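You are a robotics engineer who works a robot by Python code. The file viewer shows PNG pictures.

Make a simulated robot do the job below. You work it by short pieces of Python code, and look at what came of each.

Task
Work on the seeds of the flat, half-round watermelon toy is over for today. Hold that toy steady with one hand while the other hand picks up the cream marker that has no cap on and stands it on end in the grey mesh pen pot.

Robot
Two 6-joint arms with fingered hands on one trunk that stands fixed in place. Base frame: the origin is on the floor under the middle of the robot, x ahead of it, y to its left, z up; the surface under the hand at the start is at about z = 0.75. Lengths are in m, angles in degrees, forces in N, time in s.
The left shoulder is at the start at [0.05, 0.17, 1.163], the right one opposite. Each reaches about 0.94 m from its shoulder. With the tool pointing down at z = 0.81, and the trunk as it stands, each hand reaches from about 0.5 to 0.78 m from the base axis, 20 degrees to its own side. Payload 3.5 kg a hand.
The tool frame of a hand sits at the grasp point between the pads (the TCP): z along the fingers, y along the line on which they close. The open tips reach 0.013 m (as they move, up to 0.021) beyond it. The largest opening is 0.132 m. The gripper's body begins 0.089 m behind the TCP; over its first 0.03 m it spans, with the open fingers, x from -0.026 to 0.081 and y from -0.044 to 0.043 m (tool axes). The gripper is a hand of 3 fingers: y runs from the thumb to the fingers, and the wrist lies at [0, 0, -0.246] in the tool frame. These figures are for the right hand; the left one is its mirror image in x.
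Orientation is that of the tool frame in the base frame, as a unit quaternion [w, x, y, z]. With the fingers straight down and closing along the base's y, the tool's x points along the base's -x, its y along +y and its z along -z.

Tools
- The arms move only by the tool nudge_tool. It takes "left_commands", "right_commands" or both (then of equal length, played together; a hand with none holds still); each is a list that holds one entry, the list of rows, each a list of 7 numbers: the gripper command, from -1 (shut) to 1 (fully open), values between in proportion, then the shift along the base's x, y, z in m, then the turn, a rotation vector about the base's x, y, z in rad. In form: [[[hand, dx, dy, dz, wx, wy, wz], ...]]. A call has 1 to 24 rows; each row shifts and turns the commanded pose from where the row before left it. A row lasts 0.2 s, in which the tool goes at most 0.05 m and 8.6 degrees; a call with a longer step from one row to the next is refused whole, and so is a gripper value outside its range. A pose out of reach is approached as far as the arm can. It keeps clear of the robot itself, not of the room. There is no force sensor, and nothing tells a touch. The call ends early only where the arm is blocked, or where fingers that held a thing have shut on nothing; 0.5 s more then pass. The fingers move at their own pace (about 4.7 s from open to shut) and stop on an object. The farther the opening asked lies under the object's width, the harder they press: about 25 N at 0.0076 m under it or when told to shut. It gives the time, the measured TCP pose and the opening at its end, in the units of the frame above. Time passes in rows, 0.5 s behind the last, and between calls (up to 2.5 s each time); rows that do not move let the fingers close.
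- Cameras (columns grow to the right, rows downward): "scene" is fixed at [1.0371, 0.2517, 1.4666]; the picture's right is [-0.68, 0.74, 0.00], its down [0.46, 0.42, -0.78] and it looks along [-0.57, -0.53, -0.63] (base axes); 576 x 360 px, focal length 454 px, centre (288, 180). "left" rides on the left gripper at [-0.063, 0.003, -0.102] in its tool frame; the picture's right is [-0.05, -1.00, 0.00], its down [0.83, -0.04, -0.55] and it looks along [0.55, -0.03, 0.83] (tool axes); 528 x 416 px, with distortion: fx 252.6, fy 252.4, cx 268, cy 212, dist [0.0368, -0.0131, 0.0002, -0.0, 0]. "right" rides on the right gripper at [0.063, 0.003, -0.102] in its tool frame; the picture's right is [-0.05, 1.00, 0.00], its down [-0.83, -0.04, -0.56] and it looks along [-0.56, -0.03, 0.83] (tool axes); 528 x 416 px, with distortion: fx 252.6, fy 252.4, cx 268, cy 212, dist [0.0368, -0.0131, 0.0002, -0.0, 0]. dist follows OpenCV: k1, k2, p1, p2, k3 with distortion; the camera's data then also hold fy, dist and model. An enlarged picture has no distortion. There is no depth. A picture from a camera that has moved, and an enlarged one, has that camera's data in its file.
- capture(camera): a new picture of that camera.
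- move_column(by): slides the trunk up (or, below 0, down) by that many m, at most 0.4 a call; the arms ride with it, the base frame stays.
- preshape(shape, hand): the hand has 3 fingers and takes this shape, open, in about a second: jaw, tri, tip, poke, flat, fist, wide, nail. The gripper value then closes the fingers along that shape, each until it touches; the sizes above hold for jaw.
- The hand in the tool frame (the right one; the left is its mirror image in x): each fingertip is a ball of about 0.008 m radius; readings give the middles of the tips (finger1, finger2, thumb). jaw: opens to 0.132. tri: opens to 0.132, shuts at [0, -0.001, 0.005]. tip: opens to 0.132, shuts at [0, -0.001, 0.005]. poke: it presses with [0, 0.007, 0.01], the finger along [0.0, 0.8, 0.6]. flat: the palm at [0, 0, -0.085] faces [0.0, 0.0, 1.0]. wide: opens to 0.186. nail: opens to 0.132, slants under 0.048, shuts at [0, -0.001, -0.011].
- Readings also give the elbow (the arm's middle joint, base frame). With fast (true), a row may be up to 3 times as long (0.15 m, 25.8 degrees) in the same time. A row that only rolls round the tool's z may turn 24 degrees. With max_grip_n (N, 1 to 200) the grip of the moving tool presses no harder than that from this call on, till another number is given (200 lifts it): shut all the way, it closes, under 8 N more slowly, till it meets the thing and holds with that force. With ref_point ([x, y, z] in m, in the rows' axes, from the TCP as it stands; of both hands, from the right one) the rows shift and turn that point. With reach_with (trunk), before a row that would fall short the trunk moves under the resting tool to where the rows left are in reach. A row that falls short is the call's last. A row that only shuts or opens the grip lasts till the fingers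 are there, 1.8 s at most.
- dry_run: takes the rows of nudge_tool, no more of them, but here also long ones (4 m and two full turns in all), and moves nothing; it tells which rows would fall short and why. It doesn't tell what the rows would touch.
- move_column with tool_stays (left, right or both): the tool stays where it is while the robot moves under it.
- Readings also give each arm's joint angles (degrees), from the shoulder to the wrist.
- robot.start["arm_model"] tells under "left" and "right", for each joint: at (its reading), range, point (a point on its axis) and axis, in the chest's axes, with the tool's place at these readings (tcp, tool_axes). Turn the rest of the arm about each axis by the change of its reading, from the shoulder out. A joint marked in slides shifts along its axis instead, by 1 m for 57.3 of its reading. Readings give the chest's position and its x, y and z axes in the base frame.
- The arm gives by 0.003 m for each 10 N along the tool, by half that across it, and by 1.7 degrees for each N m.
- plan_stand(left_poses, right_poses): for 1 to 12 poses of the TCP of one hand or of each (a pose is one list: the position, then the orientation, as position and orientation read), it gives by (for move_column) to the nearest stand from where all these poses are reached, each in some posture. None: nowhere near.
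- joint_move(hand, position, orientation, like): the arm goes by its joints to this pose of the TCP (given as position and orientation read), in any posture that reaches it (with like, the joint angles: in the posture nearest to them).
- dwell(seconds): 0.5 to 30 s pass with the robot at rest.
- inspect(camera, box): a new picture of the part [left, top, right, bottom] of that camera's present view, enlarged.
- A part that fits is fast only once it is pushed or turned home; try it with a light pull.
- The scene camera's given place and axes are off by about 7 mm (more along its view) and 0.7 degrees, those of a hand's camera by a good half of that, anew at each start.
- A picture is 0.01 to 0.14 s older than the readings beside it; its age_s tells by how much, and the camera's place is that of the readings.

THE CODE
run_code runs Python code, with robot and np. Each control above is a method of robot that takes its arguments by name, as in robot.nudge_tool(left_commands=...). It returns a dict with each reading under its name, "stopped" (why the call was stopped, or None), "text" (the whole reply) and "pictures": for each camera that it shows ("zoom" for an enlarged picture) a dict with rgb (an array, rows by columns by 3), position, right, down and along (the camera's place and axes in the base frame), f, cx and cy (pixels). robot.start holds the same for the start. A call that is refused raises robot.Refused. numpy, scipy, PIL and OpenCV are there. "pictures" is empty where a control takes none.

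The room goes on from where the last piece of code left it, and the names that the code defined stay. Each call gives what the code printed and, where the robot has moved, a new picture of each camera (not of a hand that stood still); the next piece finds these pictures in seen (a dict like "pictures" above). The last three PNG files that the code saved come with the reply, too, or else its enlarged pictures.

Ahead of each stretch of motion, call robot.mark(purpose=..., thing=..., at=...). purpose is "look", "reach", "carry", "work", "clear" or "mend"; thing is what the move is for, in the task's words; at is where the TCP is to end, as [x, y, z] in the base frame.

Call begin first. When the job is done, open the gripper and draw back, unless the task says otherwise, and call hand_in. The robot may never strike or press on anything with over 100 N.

Request:
begin()

```text
The code runs in /workdir/runs/start0.
clock: 0.0
left_position: [0.5083, 0.0907, 1.1354]
left_orientation: [0.0, 0.0, 1.0, 0.0]
left_opening: 0.1321
left_shape: jaw
left_fingertips: [[-0.012, 0.0739, 0.0045], [0.0116, 0.0739, 0.0051], [-0.0003, -0.075, 0.004]]
left_joint angles: [-9.7, 115.2, 0.0, 5.3, 0.0, -115.2, 99.7]
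left_elbow: [0.4189, 0.1085, 1.3401]
right_position: [0.5186, -0.425, 1.131]
right_orientation: [-0.001, 0.0, 1.0, 0.0]
right_opening: 0.1318
right_shape: jaw
right_fingertips: [[0.0122, 0.0736, 0.0046], [-0.0129, 0.0737, 0.0053], [0.0002, -0.0748, 0.0045]]
right_joint angles: [28.6, 112.0, 0.0, 8.8, 0.0, -112.0, -118.6]
right_elbow: [0.4363, -0.3816, 1.3404]
trunk travel left (down, up): [-0.648, 0.062]
chest position: [0.0007, -0.0004, 1.1603]
chest axes: [[1.0, 0.0, -0.0008], [0.0, 1.0, 0.0004], [0.0008, -0.0004, 1.0]]
at 0 s; pictures: scene, right, left
```

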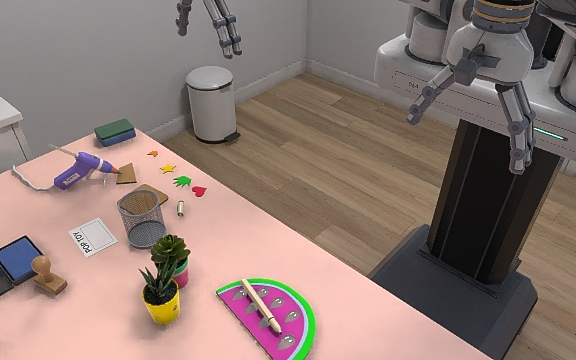

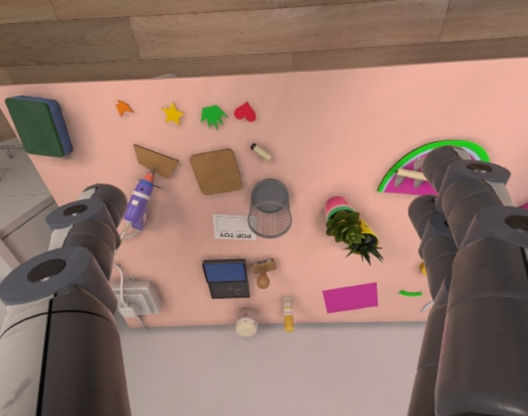

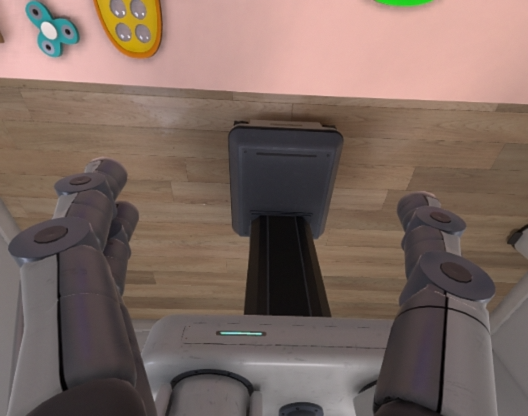

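```python
import json
from PIL import Image
s=robot.start
print(s.keys())
print(s['arm_model'])
for k,p in s['pictures'].items():
    print(k,{a:b for a,b in p.items() if a!='rgb'})
z1=robot.inspect(camera='scene',box=[200,260,340,360])
z2=robot.inspect(camera='scene',box=[90,160,250,330])
z3=robot.inspect(camera='right',box=[360,110,520,230])
print(z1['text'])
for z in (z1,z2,z3):
    p=z['pictures']['zoom'];print(p['rgb'].shape,{a:b for a,b in p.items() if a!='rgb'})
```

```text
dict_keys(['stopped', 'text', 'clock', 'left_position', 'left_orientation', 'left_opening', 'left_shape', 'left_fingertips', 'left_joint angles', 'left_elbow', 'right_position', 'right_orientation', 'right_opening', 'right_shape', 'right_fingertips', 'right_joint angles', 'right_elbow', 'trunk travel left (down, up)', 'chest position', 'chest axes', 'pictures', 'arm_model'])
{'left': {'at': [-9.71, 115.24, 0.0, 5.35, 0.0, -115.17, 99.71], 'range': [[-107.0, 107.0], [38.0, 138.0], [0.0, 0.0], [0.0, 16.0], [-164.0, 164.0], [-115.0, 115.0], [-172.0, 172.0]], 'point': [[0.0491, 0.1704, -0.1293], [0.049, 0.1705, 0.0007], [0.3164, 0.1248, 0.1289], [0.4174, 0.1075, 0.1773], [0.4174, 0.1075, 0.1773], [0.5065, 0.0923, 0.22], [0.5067, 0.0923, 0.155]], 'axis': [[-0.0008, 0.0004, 1.0], [-0.1686, -0.9857, 0.0003], [0.0, 0.0, 0.0], [0.8912, -0.1523, 0.4272], [-0.8912, 0.1523, -0.4272], [-0.1686, -0.9857, 0.0002], [-0.0021, 0.0006, 1.0]], 'slides': [False, False, False, True, False, False, False], 'tcp': [0.507, 0.0921, -0.0263], 'tool_axes': [[-1.0, 0.0, -0.0021], [0.0, 1.0, -0.0006], [0.0021, -0.0006, -1.0]]}, 'right': {'at': [28.6, 112.0, 0.0, 8.84, 0.0, -112.0, -118.6], 'range': [[-107.0, 107.0], [38.0, 138.0], [0.0, 0.0], [0.0, 16.0], [-164.0, 164.0], [-115.0, 115.0], [-172.0, 172.0]], 'point': [[0.0491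, -0.1696, -0.1291], [0.049, -0.1695, 0.0009], [0.2932, -0.3026, 0.1135], [0.435, -0.38, 0.1789], [0.435, -0.38, 0.1789], [0.5164, -0.4243, 0.2165], [0.5164, -0.4244, 0.1515]], 'axis': [[0.0008, -0.0004, -1.0], [-0.4787, -0.878, 0.0], [0.0, 0.0, 0.0], [0.8137, -0.4437, 0.3754], [0.8137, -0.4437, 0.3754], [-0.4787, -0.878, 0.0], [0.0008, -0.0004, -1.0]], 'slides': [False, False, False, True, False, False, False], 'tcp': [0.5165, -0.4245, -0.0299], 'tool_axes': [[-1.0, 0.0001, -0.0008], [0.0001, 1.0, -0.0004], [0.0008, -0.0004, -1.0]]}}
scene {'position': array([1.0371, 0.2517, 1.4666]), 'right': array([-0.6773,  0.7357,  0.    ]), 'down': array([ 0.461 ,  0.4244, -0.7793]), 'along': array([-0.5734, -0.5278, -0.6266]), 'f': 454.5, 'cx': 288.0, 'cy': 180.0, 'age_s': 0.079}
right {'position': array([ 0.455 , -0.4246,  1.2308]), 'right': array([ 0.0517,  0.9986, -0.0012]), 'down': array([ 0.8317, -0.0424,  0.5536]), 'along': array([ 0.5529, -0.0296, -0.8327]), 'f': 252.6, 'cx': 268.0, 'cy': 212.0, 'fy': 252.4, 'dist': array([ 0.0368, -0.0131,  0.0002, -0.    ,  0.    ]), 'model': 'radial', 'age_s': 0.031}
left {'position': array([0.5726, 0.0935, 1.2374]), 'right': array([ 5.520e-02, -9.984e-01, -8.000e-04]), 'down': array([-0.8307, -0.0463,  0.5546]), 'along': array([-0.5539, -0.03  , -0.8321]), 'f': 252.6, 'cx': 268.0, 'cy': 212.0, 'fy': 252.4, 'dist': array([ 0.0368, -0.0131,  0.0002, -0.    ,  0.    ]), 'model': 'radial', 'age_s': 0.051}
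3.60 times; it has an f, cx and cy of its own
(360, 576, 3) {'position': array([1.0371, 0.2517, 1.4666]), 'right': array([-0.6773,  0.7357,  0.    ]), 'down': array([ 0.461 ,  0.4244, -0.7793]), 'along': array([-0.5734, -0.5278, -0.6266]), 'f': 1636.1, 'cx': 352.8, 'cy': -288.0, 'age_s': 0.079}
(360, 576, 3) {'position': array([1.0371, 0.2517, 1.4666]), 'right': array([-0.6773,  0.7357,  0.    ]), 'down': array([ 0.461 ,  0.4244, -0.7793]), 'along': array([-0.5734, -0.5278, -0.6266]), 'f': 962.4, 'cx': 537.9, 'cy': 42.4, 'age_s': 0.079}
(419, 528, 3) {'position': array([ 0.455 , -0.4246,  1.2308]), 'right': array([ 0.0517,  0.9986, -0.0012]), 'down': array([ 0.8317, -0.0424,  0.5536]), 'along': array([ 0.5529, -0.0296, -0.8327]), 'f': 859.5, 'cx': -310.3, 'cy': 350.8, 'age_s': 0.031}
at 0 s; pictures: 002_zoom.png, 003_zoom.png, 004_zoom.png
```

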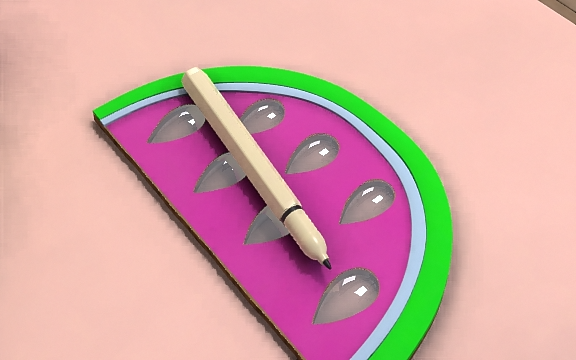

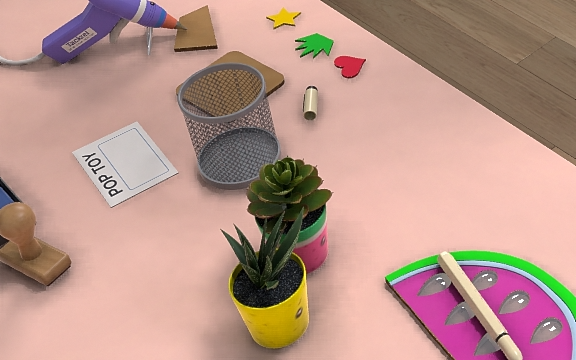

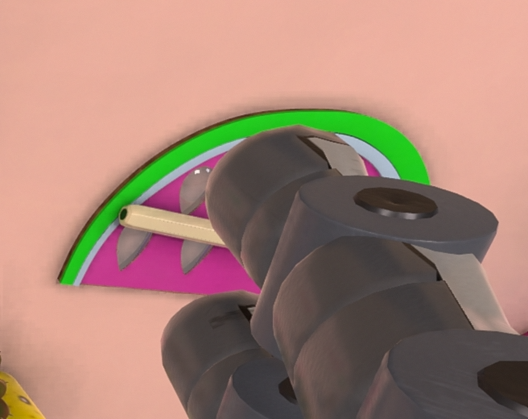

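```python
import cv2
def ray(p,u,v):
    if 'dist' in p and p.get('dist') is not None:
        K=np.array([[p['f'],0,p['cx']],[0,p.get('fy',p['f']),p['cy']],[0,0,1]])
        x,y=cv2.undistortPoints(np.array([[[u,v]]],float),K,np.array(p['dist'],float))[0,0]
    else:
        x=(u-p['cx'])/p['f'];y=(v-p['cy'])/p.get('fy',p['f'])
    d=np.array(p['along'])+x*np.array(p['right'])+y*np.array(p['down'])
    return np.array(p['position']),d/np.linalg.norm(d)
def atz(p,u,v,z):
    o,d=ray(p,u,v);return o+d*(z-o[2])/d[2]
def tri(*obs):
    A=np.zeros((3,3));b=np.zeros(3);R=[ray(*o) for o in obs]
    for o,d in R:
        M=np.eye(3)-np.outer(d,d);A+=M;b+=M@o
    X=np.linalg.solve(A,b)
    return X,[round(float(np.linalg.norm(np.cross(X-o,d))),4) for o,d in R]
def proj(p,X):
    d=np.array(X)-p['position'];z=d@p['along'];x=d@p['right']/z;y=d@p['down']/z
    if p.get('dist') is not None:
        k=p['dist'];r=x*x+y*y;c=1+k[0]*r+k[1]*r*r;x*=c;y*=c
    return np.array([p['cx']+p['f']*x,p['cy']+p.get('fy',p['f'])*y])
np.set_printoptions(precision=4,suppress=True)
Z1,Z2,Z3=[z['pictures']['zoom'] for z in (z1,z2,z3)]
S0=s['pictures']
print('toy corner',tri((Z1,94,112),(Z3,59,283)))
print('marker butt',tri((Z1,191,74),(Z3,123,214)))
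for n,(u,v) in dict(butt=(191,74),tip=(330,268),band=(291,213)).items():
    print(n,atz(Z1,u,v,0.77))
print('heart',tri((Z2,349,66),(S0['right'],245,111)))
print('star',tri((Z2,284,18),(S0['right'],173,114)))
z4=robot.inspect(camera='right',box=[205,135,335,245]);Z4=z4['pictures']['zoom']
z5=robot.inspect(camera='scene',box=[100,175,200,255]);Z5=z5['pictures']['zoom']
z6=robot.inspect(camera='right',box=[200,180,460,345]);Z6=z6['pictures']['zoom']
```

```text
toy corner (array([ 0.73  , -0.2115,  0.7623]), [0.0035, 0.0035])
marker butt (array([ 0.6815, -0.1871,  0.7702]), [0.0042, 0.0042])
butt [ 0.6845 -0.19    0.77  ]
tip [ 0.7188 -0.0561  0.77  ]
band [ 0.7097 -0.091   0.77  ]
heart (array([ 0.5584, -0.4757,  0.7516]), [0.0061, 0.0061])
star (array([ 0.5565, -0.6053,  0.752 ]), [0.0051, 0.0051])
at 0 s; pictures: 005_zoom.png, 006_zoom.png, 007_zoom.png
```

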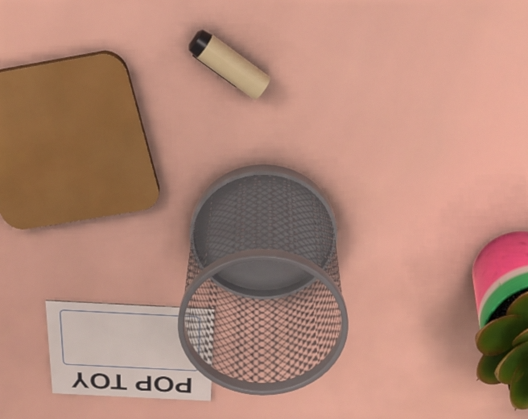

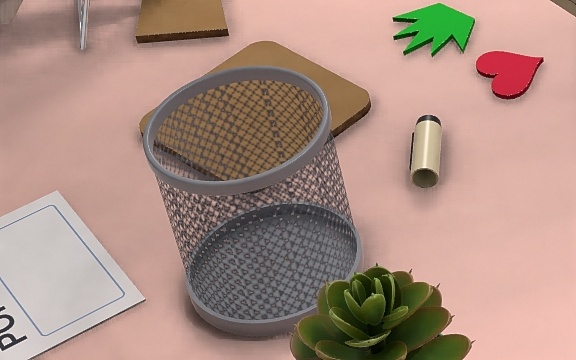

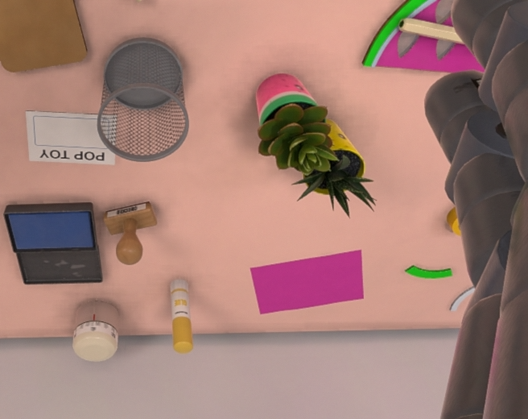

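```python
print('rim c',tri((Z4,263,321),(Z5,238,126)))
print('base c',tri((Z4,264,232),(Z5,274,266)))
for z in (0.84,0.85,0.86):
    a=atz(Z4,179,321,z);b=atz(Z4,347,321,z);print(z,a,b,np.linalg.norm(a-b),atz(Z4,263,321,z),atz(Z5,238,126,z))
a=atz(Z4,192,232,.755);b=atz(Z4,336,232,.755);print(a,b,np.linalg.norm(a-b),atz(Z5,274,266,.755))
print('succ top',tri((Z2,288,168),(Z6,314,158)))
print('aloe',tri((Z2,223,230),(Z6,349,215)))
print('yellow base',atz(Z2,280,325,.75),'pink base',atz(Z2,300,252,.75))
print('cap',tri((Z4,200,43),(Z5,428,120)))
print('card',tri((Z4,46,300),(Z5,57,191)),tri((Z4,214,309),(Z5,145,300)))
for n,(u,v) in dict(corner=(94,112),edge2=(300,357),r1=(150,77),r2=(250,66),r3=(350,92),r4=(420,150),r5=(453,220),r6=(440,300),r7=(410,358),s1=(180,120),s2=(263,115),s3=(315,152),s4=(370,200),s5=(350,292),s6=(220,172),s7=(265,225)).items():
    print(n,atz(Z1,u,v,0.76))
print('left sees rim',atz(S0['left'],405,6,0.76))
print('yellow toy',atz(S0['left'],140,57,0.76),atz(S0['left'],160,10,0.76))
```

```text
rim c (array([ 0.7305, -0.4387,  0.8471]), [0.0043, 0.0043])
base c (array([ 0.7316, -0.438 ,  0.7586]), [0.0046, 0.0046])
0.84 [ 0.7294 -0.4777  0.84  ] [ 0.7336 -0.3943  0.84  ] 0.0834992710502553 [ 0.7315 -0.436   0.84  ] [ 0.7287 -0.4517  0.84  ]
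0.85 [ 0.7224 -0.4764  0.85  ] [ 0.7265 -0.3951  0.85  ] 0.0813626469189796 [ 0.7244 -0.4357  0.85  ] [ 0.7336 -0.4405  0.85  ]
0.86 [ 0.7154 -0.475   0.86  ] [ 0.7194 -0.3959  0.86  ] 0.07922602278770383 [ 0.7174 -0.4355  0.86  ] [ 0.7385 -0.4293  0.86  ]
[ 0.7276 -0.4759  0.755 ] [ 0.7318 -0.394   0.755 ] 0.08199884348780746 [ 0.7322 -0.4464  0.755 ]
succ top (array([ 0.7595, -0.2872,  0.8714]), [0.0035, 0.0035])
aloe (array([ 0.833 , -0.2526,  0.8802]), [0.0126, 0.0126])
yellow base [ 0.8222 -0.2512  0.75  ] pink base [ 0.7621 -0.3037  0.75  ]
cap (array([ 0.619 , -0.4649,  0.7631]), [0.0049, 0.0049])
card (array([ 0.7742, -0.5704,  0.7526]), [0.0032, 0.0032]) (array([ 0.7849, -0.4697,  0.754 ]), [0.0031, 0.0031])
corner [ 0.7314 -0.2156  0.76  ]
edge2 [ 0.7573 -0.039   0.76  ]
r1 [ 0.6958 -0.2111  0.76  ]
r2 [ 0.654  -0.1768  0.76  ]
r3 [ 0.6301 -0.125   0.76  ]
r4 [ 0.6329 -0.0731  0.76  ]
r5 [ 0.6533 -0.0338  0.76  ]
r6 [ 0.6912 -0.0102  0.76  ]
r7 [ 0.7232 -0.0013  0.76  ]
s1 [ 0.7041 -0.1784  0.76  ]
s2 [ 0.6722 -0.1485  0.76  ]
s3 [ 0.6705 -0.1122  0.76  ]
s4 [ 0.6727 -0.072   0.76  ]
s5 [ 0.7172 -0.0446  0.76  ]
s6 [ 0.7122 -0.1395  0.76  ]
s7 [ 0.7187 -0.1006  0.76  ]
left sees rim [ 0.6245 -0.1021  0.76  ]
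yellow toy [0.5399 0.2962 0.76  ] [0.6007 0.2535 0.76  ]
at 0 s; pictures: none, as the robot has not moved
```

```python
Z7=robot.inspect(camera='scene',box=[210,270,306,330])['pictures']['zoom']
Z8=robot.inspect(camera='right',box=[368,135,456,204])['pictures']['zoom']
Z9=robot.inspect(camera='scene',box=[380,0,576,185])['pictures']['zoom']
for n,Z in (('a',Z7),('b',Z8),('c',Z9)):
    im=Image.fromarray(Z['rgb']);im.resize((im.width*2,im.height*2),Image.LANCZOS).save(n+'.png')
```

```text
at 0 s; pictures: a.png, b.png, c.png
```

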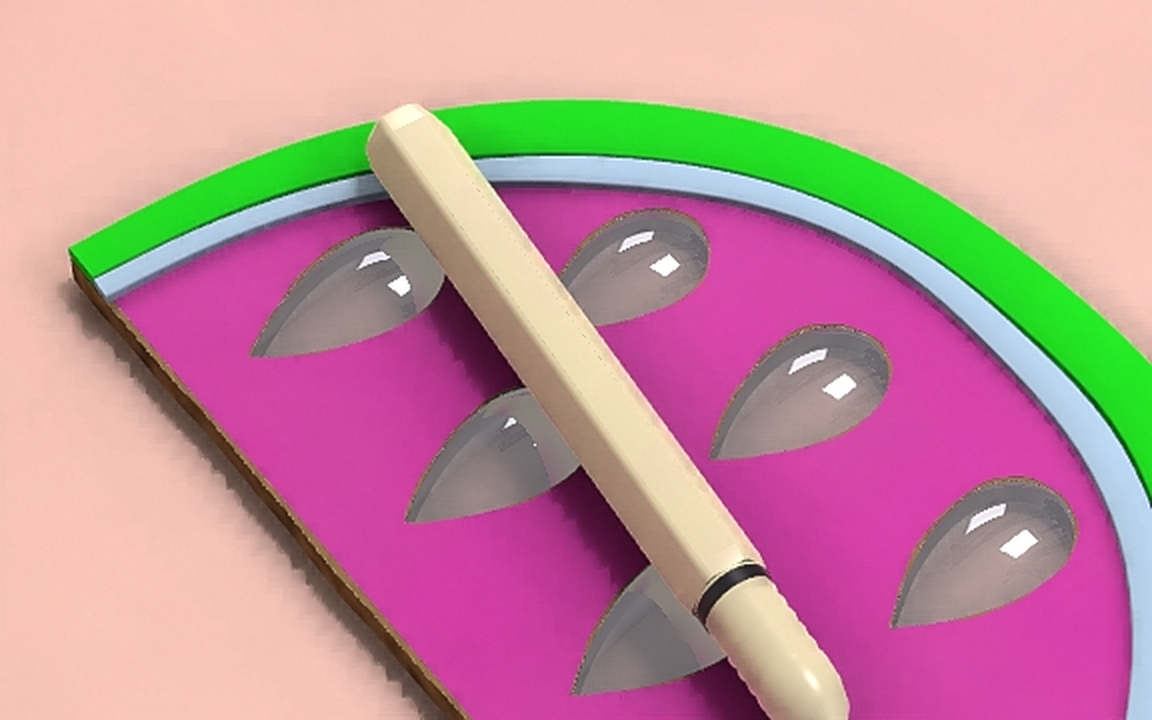

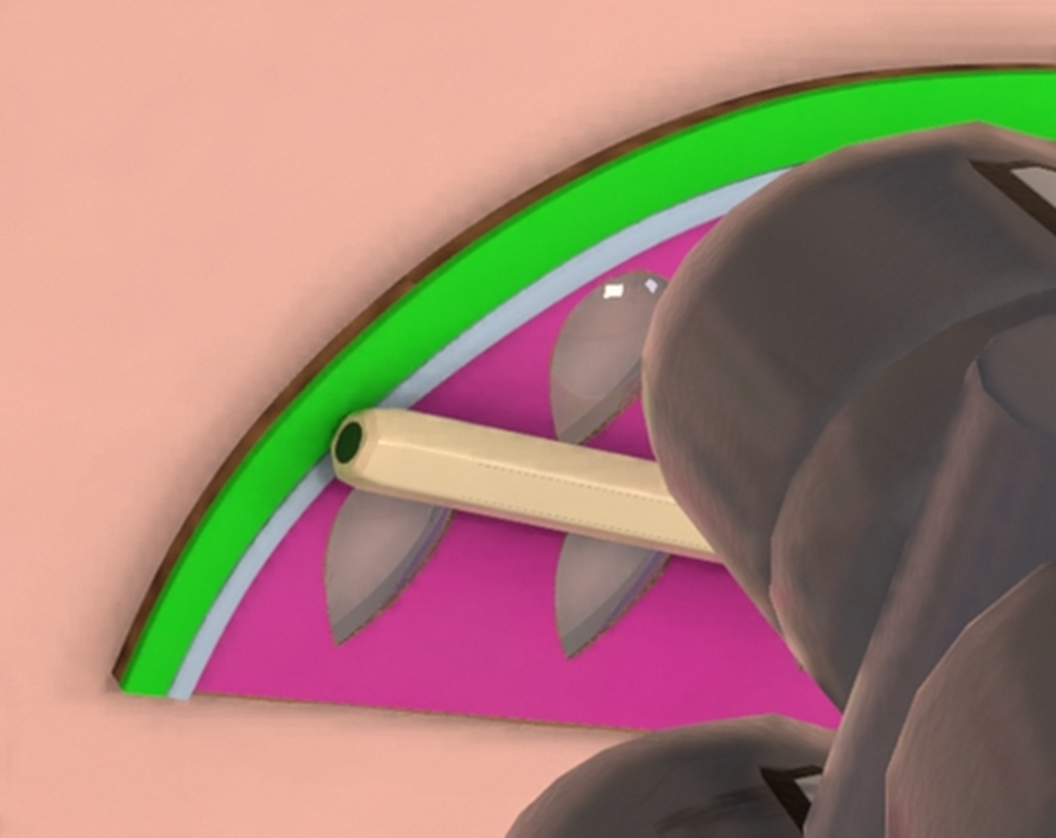

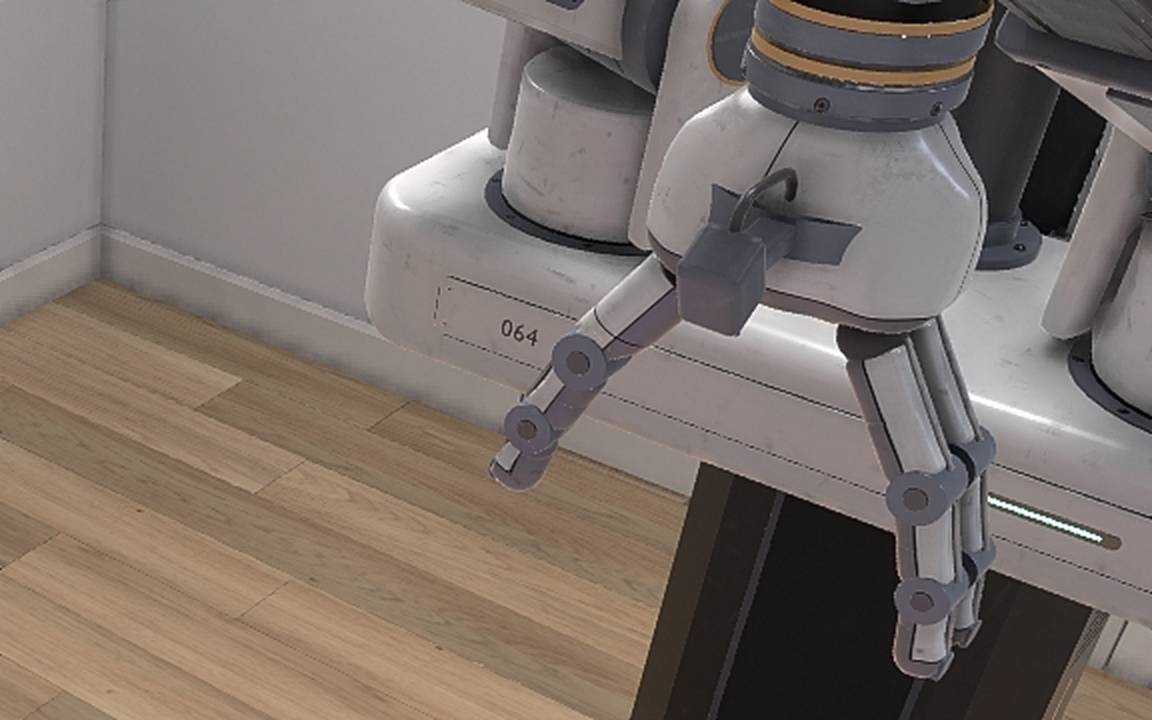

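```python
from scipy.spatial.transform import Rotation as Rot, Slerp
from scipy.optimize import least_squares
def q2R(q): return Rot.from_quat([q[1],q[2],q[3],q[0]])
def R2q(R): q=R.as_quat();return [q[3],q[0],q[1],q[2]]
def frame(x,z):
    z=np.array(z,float);z/=np.linalg.norm(z);x=np.array(x,float);x-=z*(x@z);x/=np.linalg.norm(x)
    return Rot.from_matrix(np.c_[x,np.cross(z,x),z])
AM=s['arm_model'];CH=np.array(s['chest position'])
def fk(h,q):
    m=AM[h];p=np.array(m['tcp']);R=np.array(m['tool_axes']).T
    for i in range(6,-1,-1):
        a=np.array(m['axis'][i]);d=q[i]-m['at'][i]
        if not a.any():continue
        if m['slides'][i]: p=p+a*d/57.3
        else:
            Q=Rot.from_rotvec(a*np.radians(d)).as_matrix();c=np.array(m['point'][i]);p=c+Q@(p-c);R=Q@R
    return p+CH,Rot.from_matrix(R)
def ik(h,p,R,q0):
    def f(q):
        a,B=fk(h,q);return np.r_[(a-p)*10,(B*R.inv()).as_rotvec(),1e-5*(q-q0)]
    return least_squares(f,np.array(q0,float)).x
def g(op): return float(np.clip(op/0.132*2-1,-1,1))
def rows(p0,R0,poses):
    out=[]
    for gr,p,R in poses:
        out.append([float(gr),*map(float,p-p0),*map(float,(R*R0.inv()).as_rotvec())]);p0,R0=p,R
    return out
def chk(r):
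    a=np.array(r);return np.linalg.norm(a[:,1:4],axis=1).max(),np.degrees(np.linalg.norm(a[:,4:],axis=1).max())
def sm(t): t=np.clip(t,0,1);return t*t*(3-2*t)
def bez(P,t):
    P=[np.array(x,float) for x in P]
    while len(P)>1:P=[a+(b-a)*t for a,b in zip(P,P[1:])]
    return P[0]
u=np.array([0.245,0.97,0]);u/=np.linalg.norm(u)
RR=frame(-u,[0,0,-1]);pR=np.array([0.686,-0.166,0.835])
nrm=np.array([-0.6,0.8,0]);lean=np.radians(20)
zL=-nrm*np.sin(lean)+np.array([0,0,-np.cos(lean)])
RL=frame([-0.8,-0.6,0],zL);pL=np.array([0.683,-0.027,0.767])-0.05*zL
pR0=np.array(s['right_position']);RR0=q2R(s['right_orientation']);pL0=np.array(s['left_position']);RL0=q2R(s['left_orientation'])
N=22;PR=[];PL=[]
for i in range(1,N+1):
    t=sm(i/N)
    PR.append((g(0.036),bez([pR0,[0.686,-0.166,1.02],pR],t),Slerp([0,1],Rot.concatenate([RR0,RR]))(t)))
    PL.append((-1,bez([pL0,pL-0.17*zL,pL],t),Slerp([0,1],Rot.concatenate([RL0,RL]))(t)))
rr=rows(pR0,RR0,PR);rl=rows(pL0,RL0,PL);print(chk(rr),chk(rl))
qr=np.array(s['right_joint angles']);ql=np.array(s['left_joint angles'])
for i in range(0,N,3):
    qr=ik('right',PR[i][1],PR[i][2],qr);ql=ik('left',PL[i][1],PL[i][2],ql);print(qr.round(0),ql.round(0))
print(robot.dry_run(left_commands=[rl],right_commands=[rr])['text'])
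# later: the turn over the pot
for az in (25,40):
    th=np.radians(15);a=np.radians(az)
    RP=frame([0,0,1],[np.cos(a)*np.cos(th),-np.sin(a)*np.cos(th),-np.sin(th)]);q=qr.copy()
    for t in np.linspace(0,1,9):
        q=ik('right',bez([[0.686,-0.166,0.8],[0.66,-0.2,1.02],[0.74,-0.445,1.0]],t),Slerp([0,1],Rot.concatenate([RR,RP]))(t),q);print(q.round(0))
    print('down',ik('right',np.array([0.74,-0.445,0.865]),RP,q).round(0))
```

```text
(np.float64(0.03189891534815514), np.float64(5.155639595628826)) (np.float64(0.025773908140234586), np.float64(2.8407026888088054))
[  28.  112.    0.    9.   -0. -112. -119.] [ -10.  115.   -0.    5.    0. -115.  100.]
[  23.  110.    0.    9.   -0. -110. -120.] [ -10.  112.   -0.    6.    2. -111.  104.]
[  15.  106.   -0.    9.   -0. -106. -123.] [ -10.  105.   -0.    7.    4. -103.  110.]
[   8.  100.   -0.   10.   -0. -100. -131.] [-10.  98.  -0.   7.   7. -93. 116.]
[   3.   94.   -0.   11.    0.  -94. -141.] [-10.  91.  -0.   8.  10. -83. 123.]
[   0.   89.   -0.   12.    0.  -89. -152.] [-11.  85.  -0.   9.  12. -74. 128.]
[  -0.   84.   -0.   13.    0.  -85. -162.] [-11.  80.  -0.  10.  14. -67. 132.]
[  -0.   83.   -0.   13.    0.  -83. -165.] [-11.  79.  -0.  10.  15. -64. 134.]
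every row is in reach
left fingertips at the last pose, as now bent (base frame): [[0.641, 0.049, 0.784], [0.622, 0.035, 0.784], [0.715, -0.07, 0.836]]
right fingertips at the last pose, as now bent (base frame): [[0.61, -0.159, 0.831], [0.616, -0.136, 0.831], [0.758, -0.184, 0.832]]
[  -0.   80.   -0.   13.    0.  -80. -165.]
[  -3.   84.   -0.   11.   -9.  -79. -170.]
[  -4.   87.   -0.    9.  -18.  -77. -176.]
[  -5.   88.   -0.    8.  -26.  -72. -182.]
[  -4.   89.   -0.    6.  -33.  -65. -189.]
[  -0.   88.   -0.    5.  -39.  -55. -196.]
[   5.   86.   -0.    4.  -44.  -41. -203.]
[  12.   83.   -0.    4.  -48.  -25. -210.]
[  20.   79.   -0.    5.  -48.   -6. -221.]
down [  20.   65.   -0.    8. -154.  -11. -114.]
[  -0.   80.   -0.   13.    0.  -80. -165.]
[  -3.   84.   -0.   11.   -9.  -81. -168.]
[  -5.   87.   -0.   10.  -19.  -80. -173.]
[  -5.   88.   -0.    9.  -27.  -78. -178.]
[  -5.   89.   -0.    8.  -36.  -73. -183.]
[  -3.   88.   -0.    7.  -44.  -65. -188.]
[   1.   86.   -0.    6.  -52.  -54. -192.]
[   6.   83.   -0.    6.  -61.  -41. -193.]
[  14.   79.   -0.    6.  -77.  -26. -187.]
down [  14.   66.   -0.    9. -105.  -26. -156.]
at 0 s; pictures: scene
```

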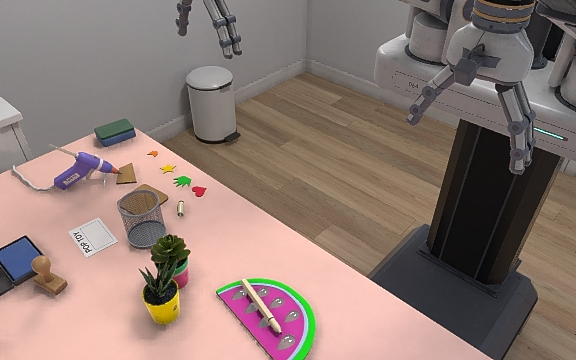

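```python
def RPf(az,th):
    th=np.radians(th);a=np.radians(az)
    return frame([0,0,1],[np.cos(a)*np.cos(th),-np.sin(a)*np.cos(th),-np.sin(th)])
qa=ik('right',np.array([0.686,-0.166,0.83]),RR,qr)
for az in (35,42):
    qb=ik('right',np.array([0.725,-0.433,0.985]),RPf(az,3),np.array([14,79,0,6,-110,-26,-150.]));print(az,qa.round(0),qb.round(0))
    for t in np.linspace(0,1,9):
        p,R=fk('right',qa+(qb-qa)*t);M=R.as_matrix();print(p.round(3),'tip',(p-0.115*M[:,0]).round(3),'wrist',(p-0.246*M[:,2]).round(3))
    q=qb
    for t in np.linspace(0,1,5):
        q=ik('right',np.array([0.725+0.012*t,-0.433-0.01*t,0.985-0.12*t]),RPf(az,3+14*t),q);print(q.round(0))
```

```text
35 [  -0.   82.   -0.   13.    0.  -82. -165.] [  14.   71.    0.    5. -125.  -25. -141.]
[ 0.686 -0.166  0.83 ] tip [ 0.714 -0.055  0.83 ] wrist [ 0.686 -0.166  1.076]
[ 0.692 -0.251  0.827] tip [ 0.725 -0.144  0.801] wrist [ 0.668 -0.186  1.063]
[ 0.697 -0.327  0.843] tip [ 0.733 -0.229  0.794] wrist [ 0.649 -0.205  1.052]
[ 0.702 -0.387  0.873] tip [ 0.737 -0.302  0.804] wrist [ 0.63  -0.223  1.041]
[ 0.708 -0.429  0.909] tip [ 0.74  -0.358  0.824] wrist [ 0.61  -0.239  1.031]
[ 0.714 -0.452  0.944] tip [ 0.741 -0.396  0.847] wrist [ 0.589 -0.255  1.021]
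[ 0.72  -0.457  0.971] tip [ 0.739 -0.418  0.865] wrist [ 0.567 -0.268  1.013]
[ 0.725 -0.449  0.986] tip [ 0.733 -0.427  0.873] wrist [ 0.546 -0.281  1.005]
[ 0.725 -0.433  0.985] tip [ 0.72 -0.43  0.87] wrist [ 0.524 -0.292  0.998]
[  14.   71.    0.    5. -125.  -25. -141.]
[  15.   70.    0.    6. -121.  -24. -144.]
[  15.   69.    0.    7. -117.  -22. -148.]
[  15.   68.    0.    7. -112.  -21. -152.]
[  16.   66.    0.    8. -106.  -19. -157.]
42 [  -0.   82.   -0.   13.    0.  -82. -165.] [  11.   72.   -0.    6. -113.  -34. -151.]
[ 0.686 -0.166  0.83 ] tip [ 0.714 -0.055  0.83 ] wrist [ 0.686 -0.166  1.076]
[ 0.69  -0.241  0.826] tip [ 0.72  -0.132  0.802] wrist [ 0.67  -0.182  1.064]
[ 0.694 -0.309  0.837] tip [ 0.724 -0.208  0.79 ] wrist [ 0.653 -0.197  1.052]
[ 0.698 -0.365  0.86 ] tip [ 0.726 -0.276  0.794] wrist [ 0.636 -0.211  1.041]
[ 0.702 -0.407  0.89 ] tip [ 0.728 -0.332  0.807] wrist [ 0.618 -0.225  1.031]
[ 0.708 -0.434  0.923] tip [ 0.728 -0.375  0.826] wrist [ 0.599 -0.237  1.022]
[ 0.714 -0.446  0.952] tip [ 0.728 -0.404  0.846] wrist [ 0.581 -0.249  1.013]
[ 0.721 -0.444  0.974] tip [ 0.726 -0.421  0.861] wrist [ 0.562 -0.259  1.005]
[ 0.725 -0.433  0.985] tip [ 0.721 -0.429  0.87 ] wrist [ 0.542 -0.269  0.998]
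[  11.   72.   -0.    6. -113.  -34. -151.]
[  12.   71.   -0.    7. -109.  -32. -154.]
[  12.   69.   -0.    7. -106.  -31. -156.]
[  12.   68.   -0.    8. -102.  -29. -159.]
[  13.   67.   -0.    9.  -97.  -28. -163.]
at 0 s; pictures: none, as the robot has not moved
```

```python
robot.mark(purpose='reach',thing='watermelon toy (left hand) and cream marker with no cap (right hand)',at=list(map(float,pR)))
r=robot.nudge_tool(left_commands=[rl],right_commands=[rr]);print(r['text'])
cR=[pR.copy(),RR];cL=[pL.copy(),RL]
```

```text
clock: 5.7
left_position: [0.6736, -0.0121, 0.8143]
left_orientation: [0.056, -0.309, 0.935, -0.162]
left_opening: 0.0
left_shape: jaw
left_fingertips: [[-0.0118, 0.0024, 0.0042], [0.0116, 0.002, 0.0033], [-0.0003, -0.0025, 0.0025]]
left_joint angles: [-11.5, 78.8, 0.0, 10.0, 14.2, -64.2, 133.6]
left_elbow: [0.5215, 0.0725, 1.0668]
right_position: [0.6854, -0.1658, 0.8359]
right_orientation: [-0.002, -0.613, 0.79, 0.001]
right_opening: 0.0355
right_shape: jaw
right_fingertips: [[0.0125, 0.0258, 0.0043], [-0.012, 0.026, 0.0047], [-0.0002, -0.0272, 0.0042]]
right_joint angles: [-0.5, 82.9, 0.0, 12.6, 0.0, -83.0, -165.2]
right_elbow: [0.5852, -0.1656, 1.0952]
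left joints allow a turn about the tool's z of: [300.0, -40.0]
right joints allow a turn about the tool's z of: [330.0, 0.0]
trunk travel left (down, up): [-0.648, 0.062]
chest position: [0.001, -0.0001, 1.1603]
chest axes: [[1.0, 0.0, -0.0012], [0.0, 1.0, 0.0002], [0.0012, -0.0002, 1.0]]
at 6 s; pictures: scene, right, left
```

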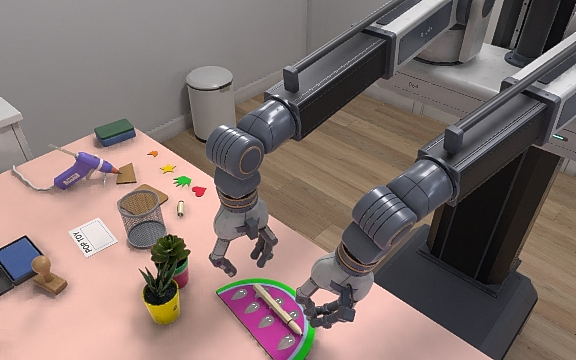

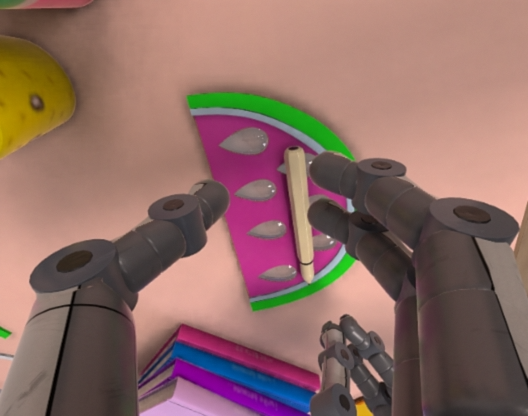

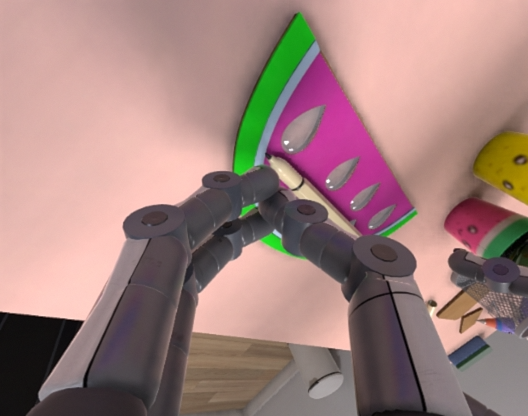

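```python
S1=dict(seen)
def Z(cam,box,n=None,k=2):
    p=robot.inspect(camera=cam,box=box)['pictures']['zoom']
    im=Image.fromarray(p['rgb']);im=im.resize((im.width*k,im.height*k),Image.LANCZOS)
    if n: im.save(n+'.png')
    q=dict(p);q['rgb']=np.array(im)
    for a in ('f','cx','cy'):q[a]=p[a]*k
    return q
A1=Z('scene',[210,272,338,352],'a')
B1=Z('right',[215,130,385,300],'b')
C1=Z('left',[220,90,430,260],'c')
```

```text
at 6 s; pictures: a.png, b.png, c.png
```

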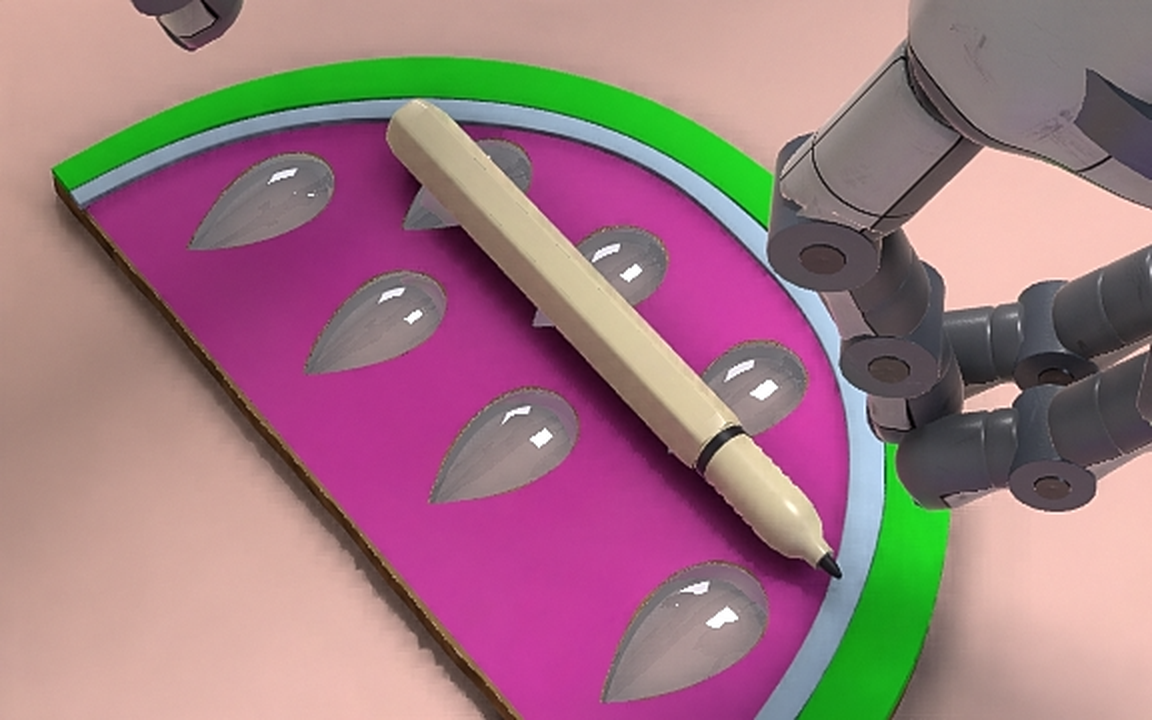

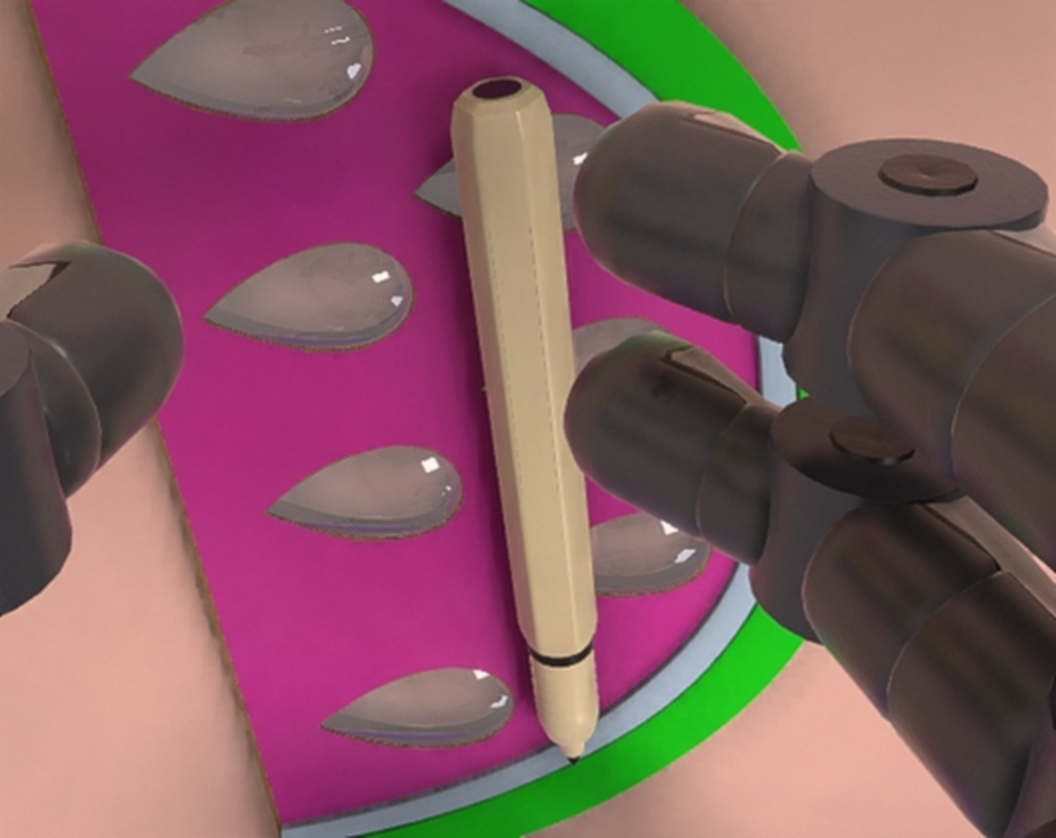

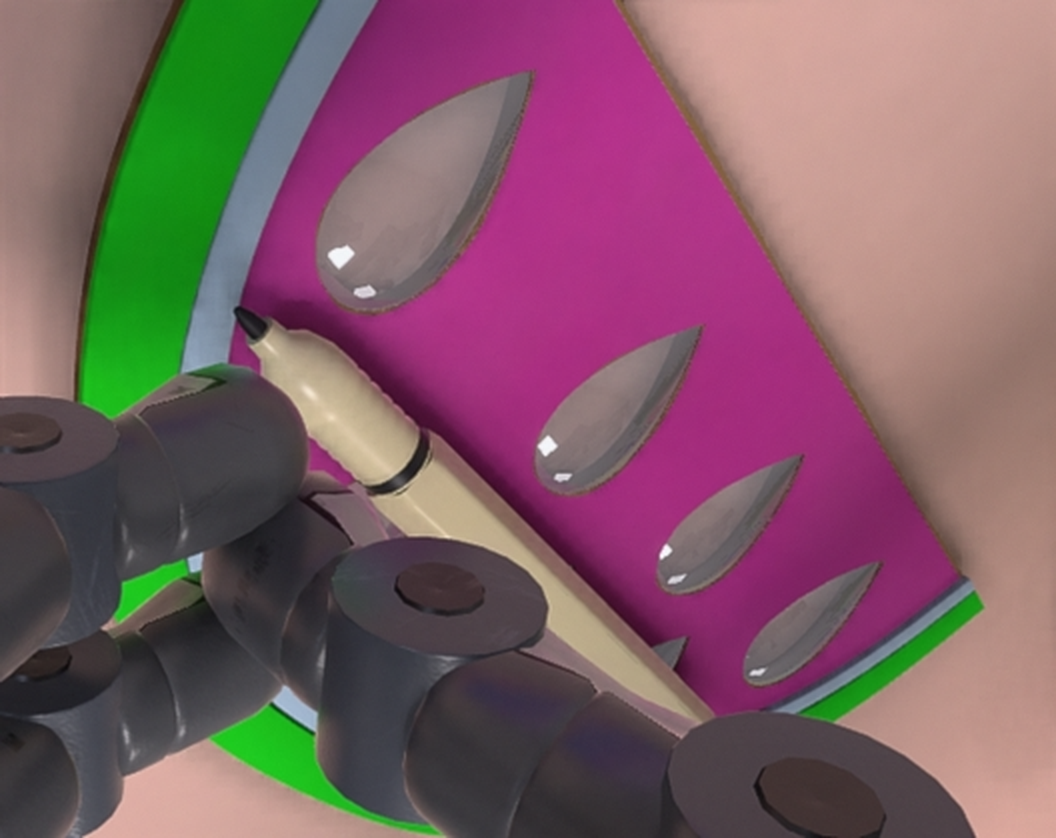

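```python
def tips(r,h):
    R=q2R(r[h+'_orientation']);return np.array(r[h+'_position'])+R.apply(np.array(r[h+'_fingertips']))
def overlay(P,pts,n,rad=0.008):
    im=P['rgb'].copy()
    for X in pts:
        c=proj(P,X);d=(X-P['position'])@P['along']
        if d>0.02:
            cv2.circle(im,(int(c[0]),int(c[1])),int(P['f']*rad/d),(255,255,0),1);cv2.circle(im,(int(c[0]),int(c[1])),2,(255,255,0),-1);print(n,c.round(0),round(P['f']*rad/d))
    Image.fromarray(im).save(n+'.png')
r1=r
overlay(B1,tips(r,'right'),'b');overlay(C1,tips(r,'left'),'c')
A1b=Z('scene',[205,245,341,330])
overlay(A1b,list(tips(r,'right'))+list(tips(r,'left')),'a')
```

```text
b [664. 219.] 87
b [647. 434.] 77
b [116. 361.] 81
c [231. 400.] 87
c [225. 616.] 79
c [277. 520.] 83
a [455.  92.] 37
a [513. 166.] 37
a [266. 235.] 38
a [968. 681.] 41
a [974. 576.] 40
a [952. 618.] 41
at 6 s; pictures: b.png, c.png, a.png
```

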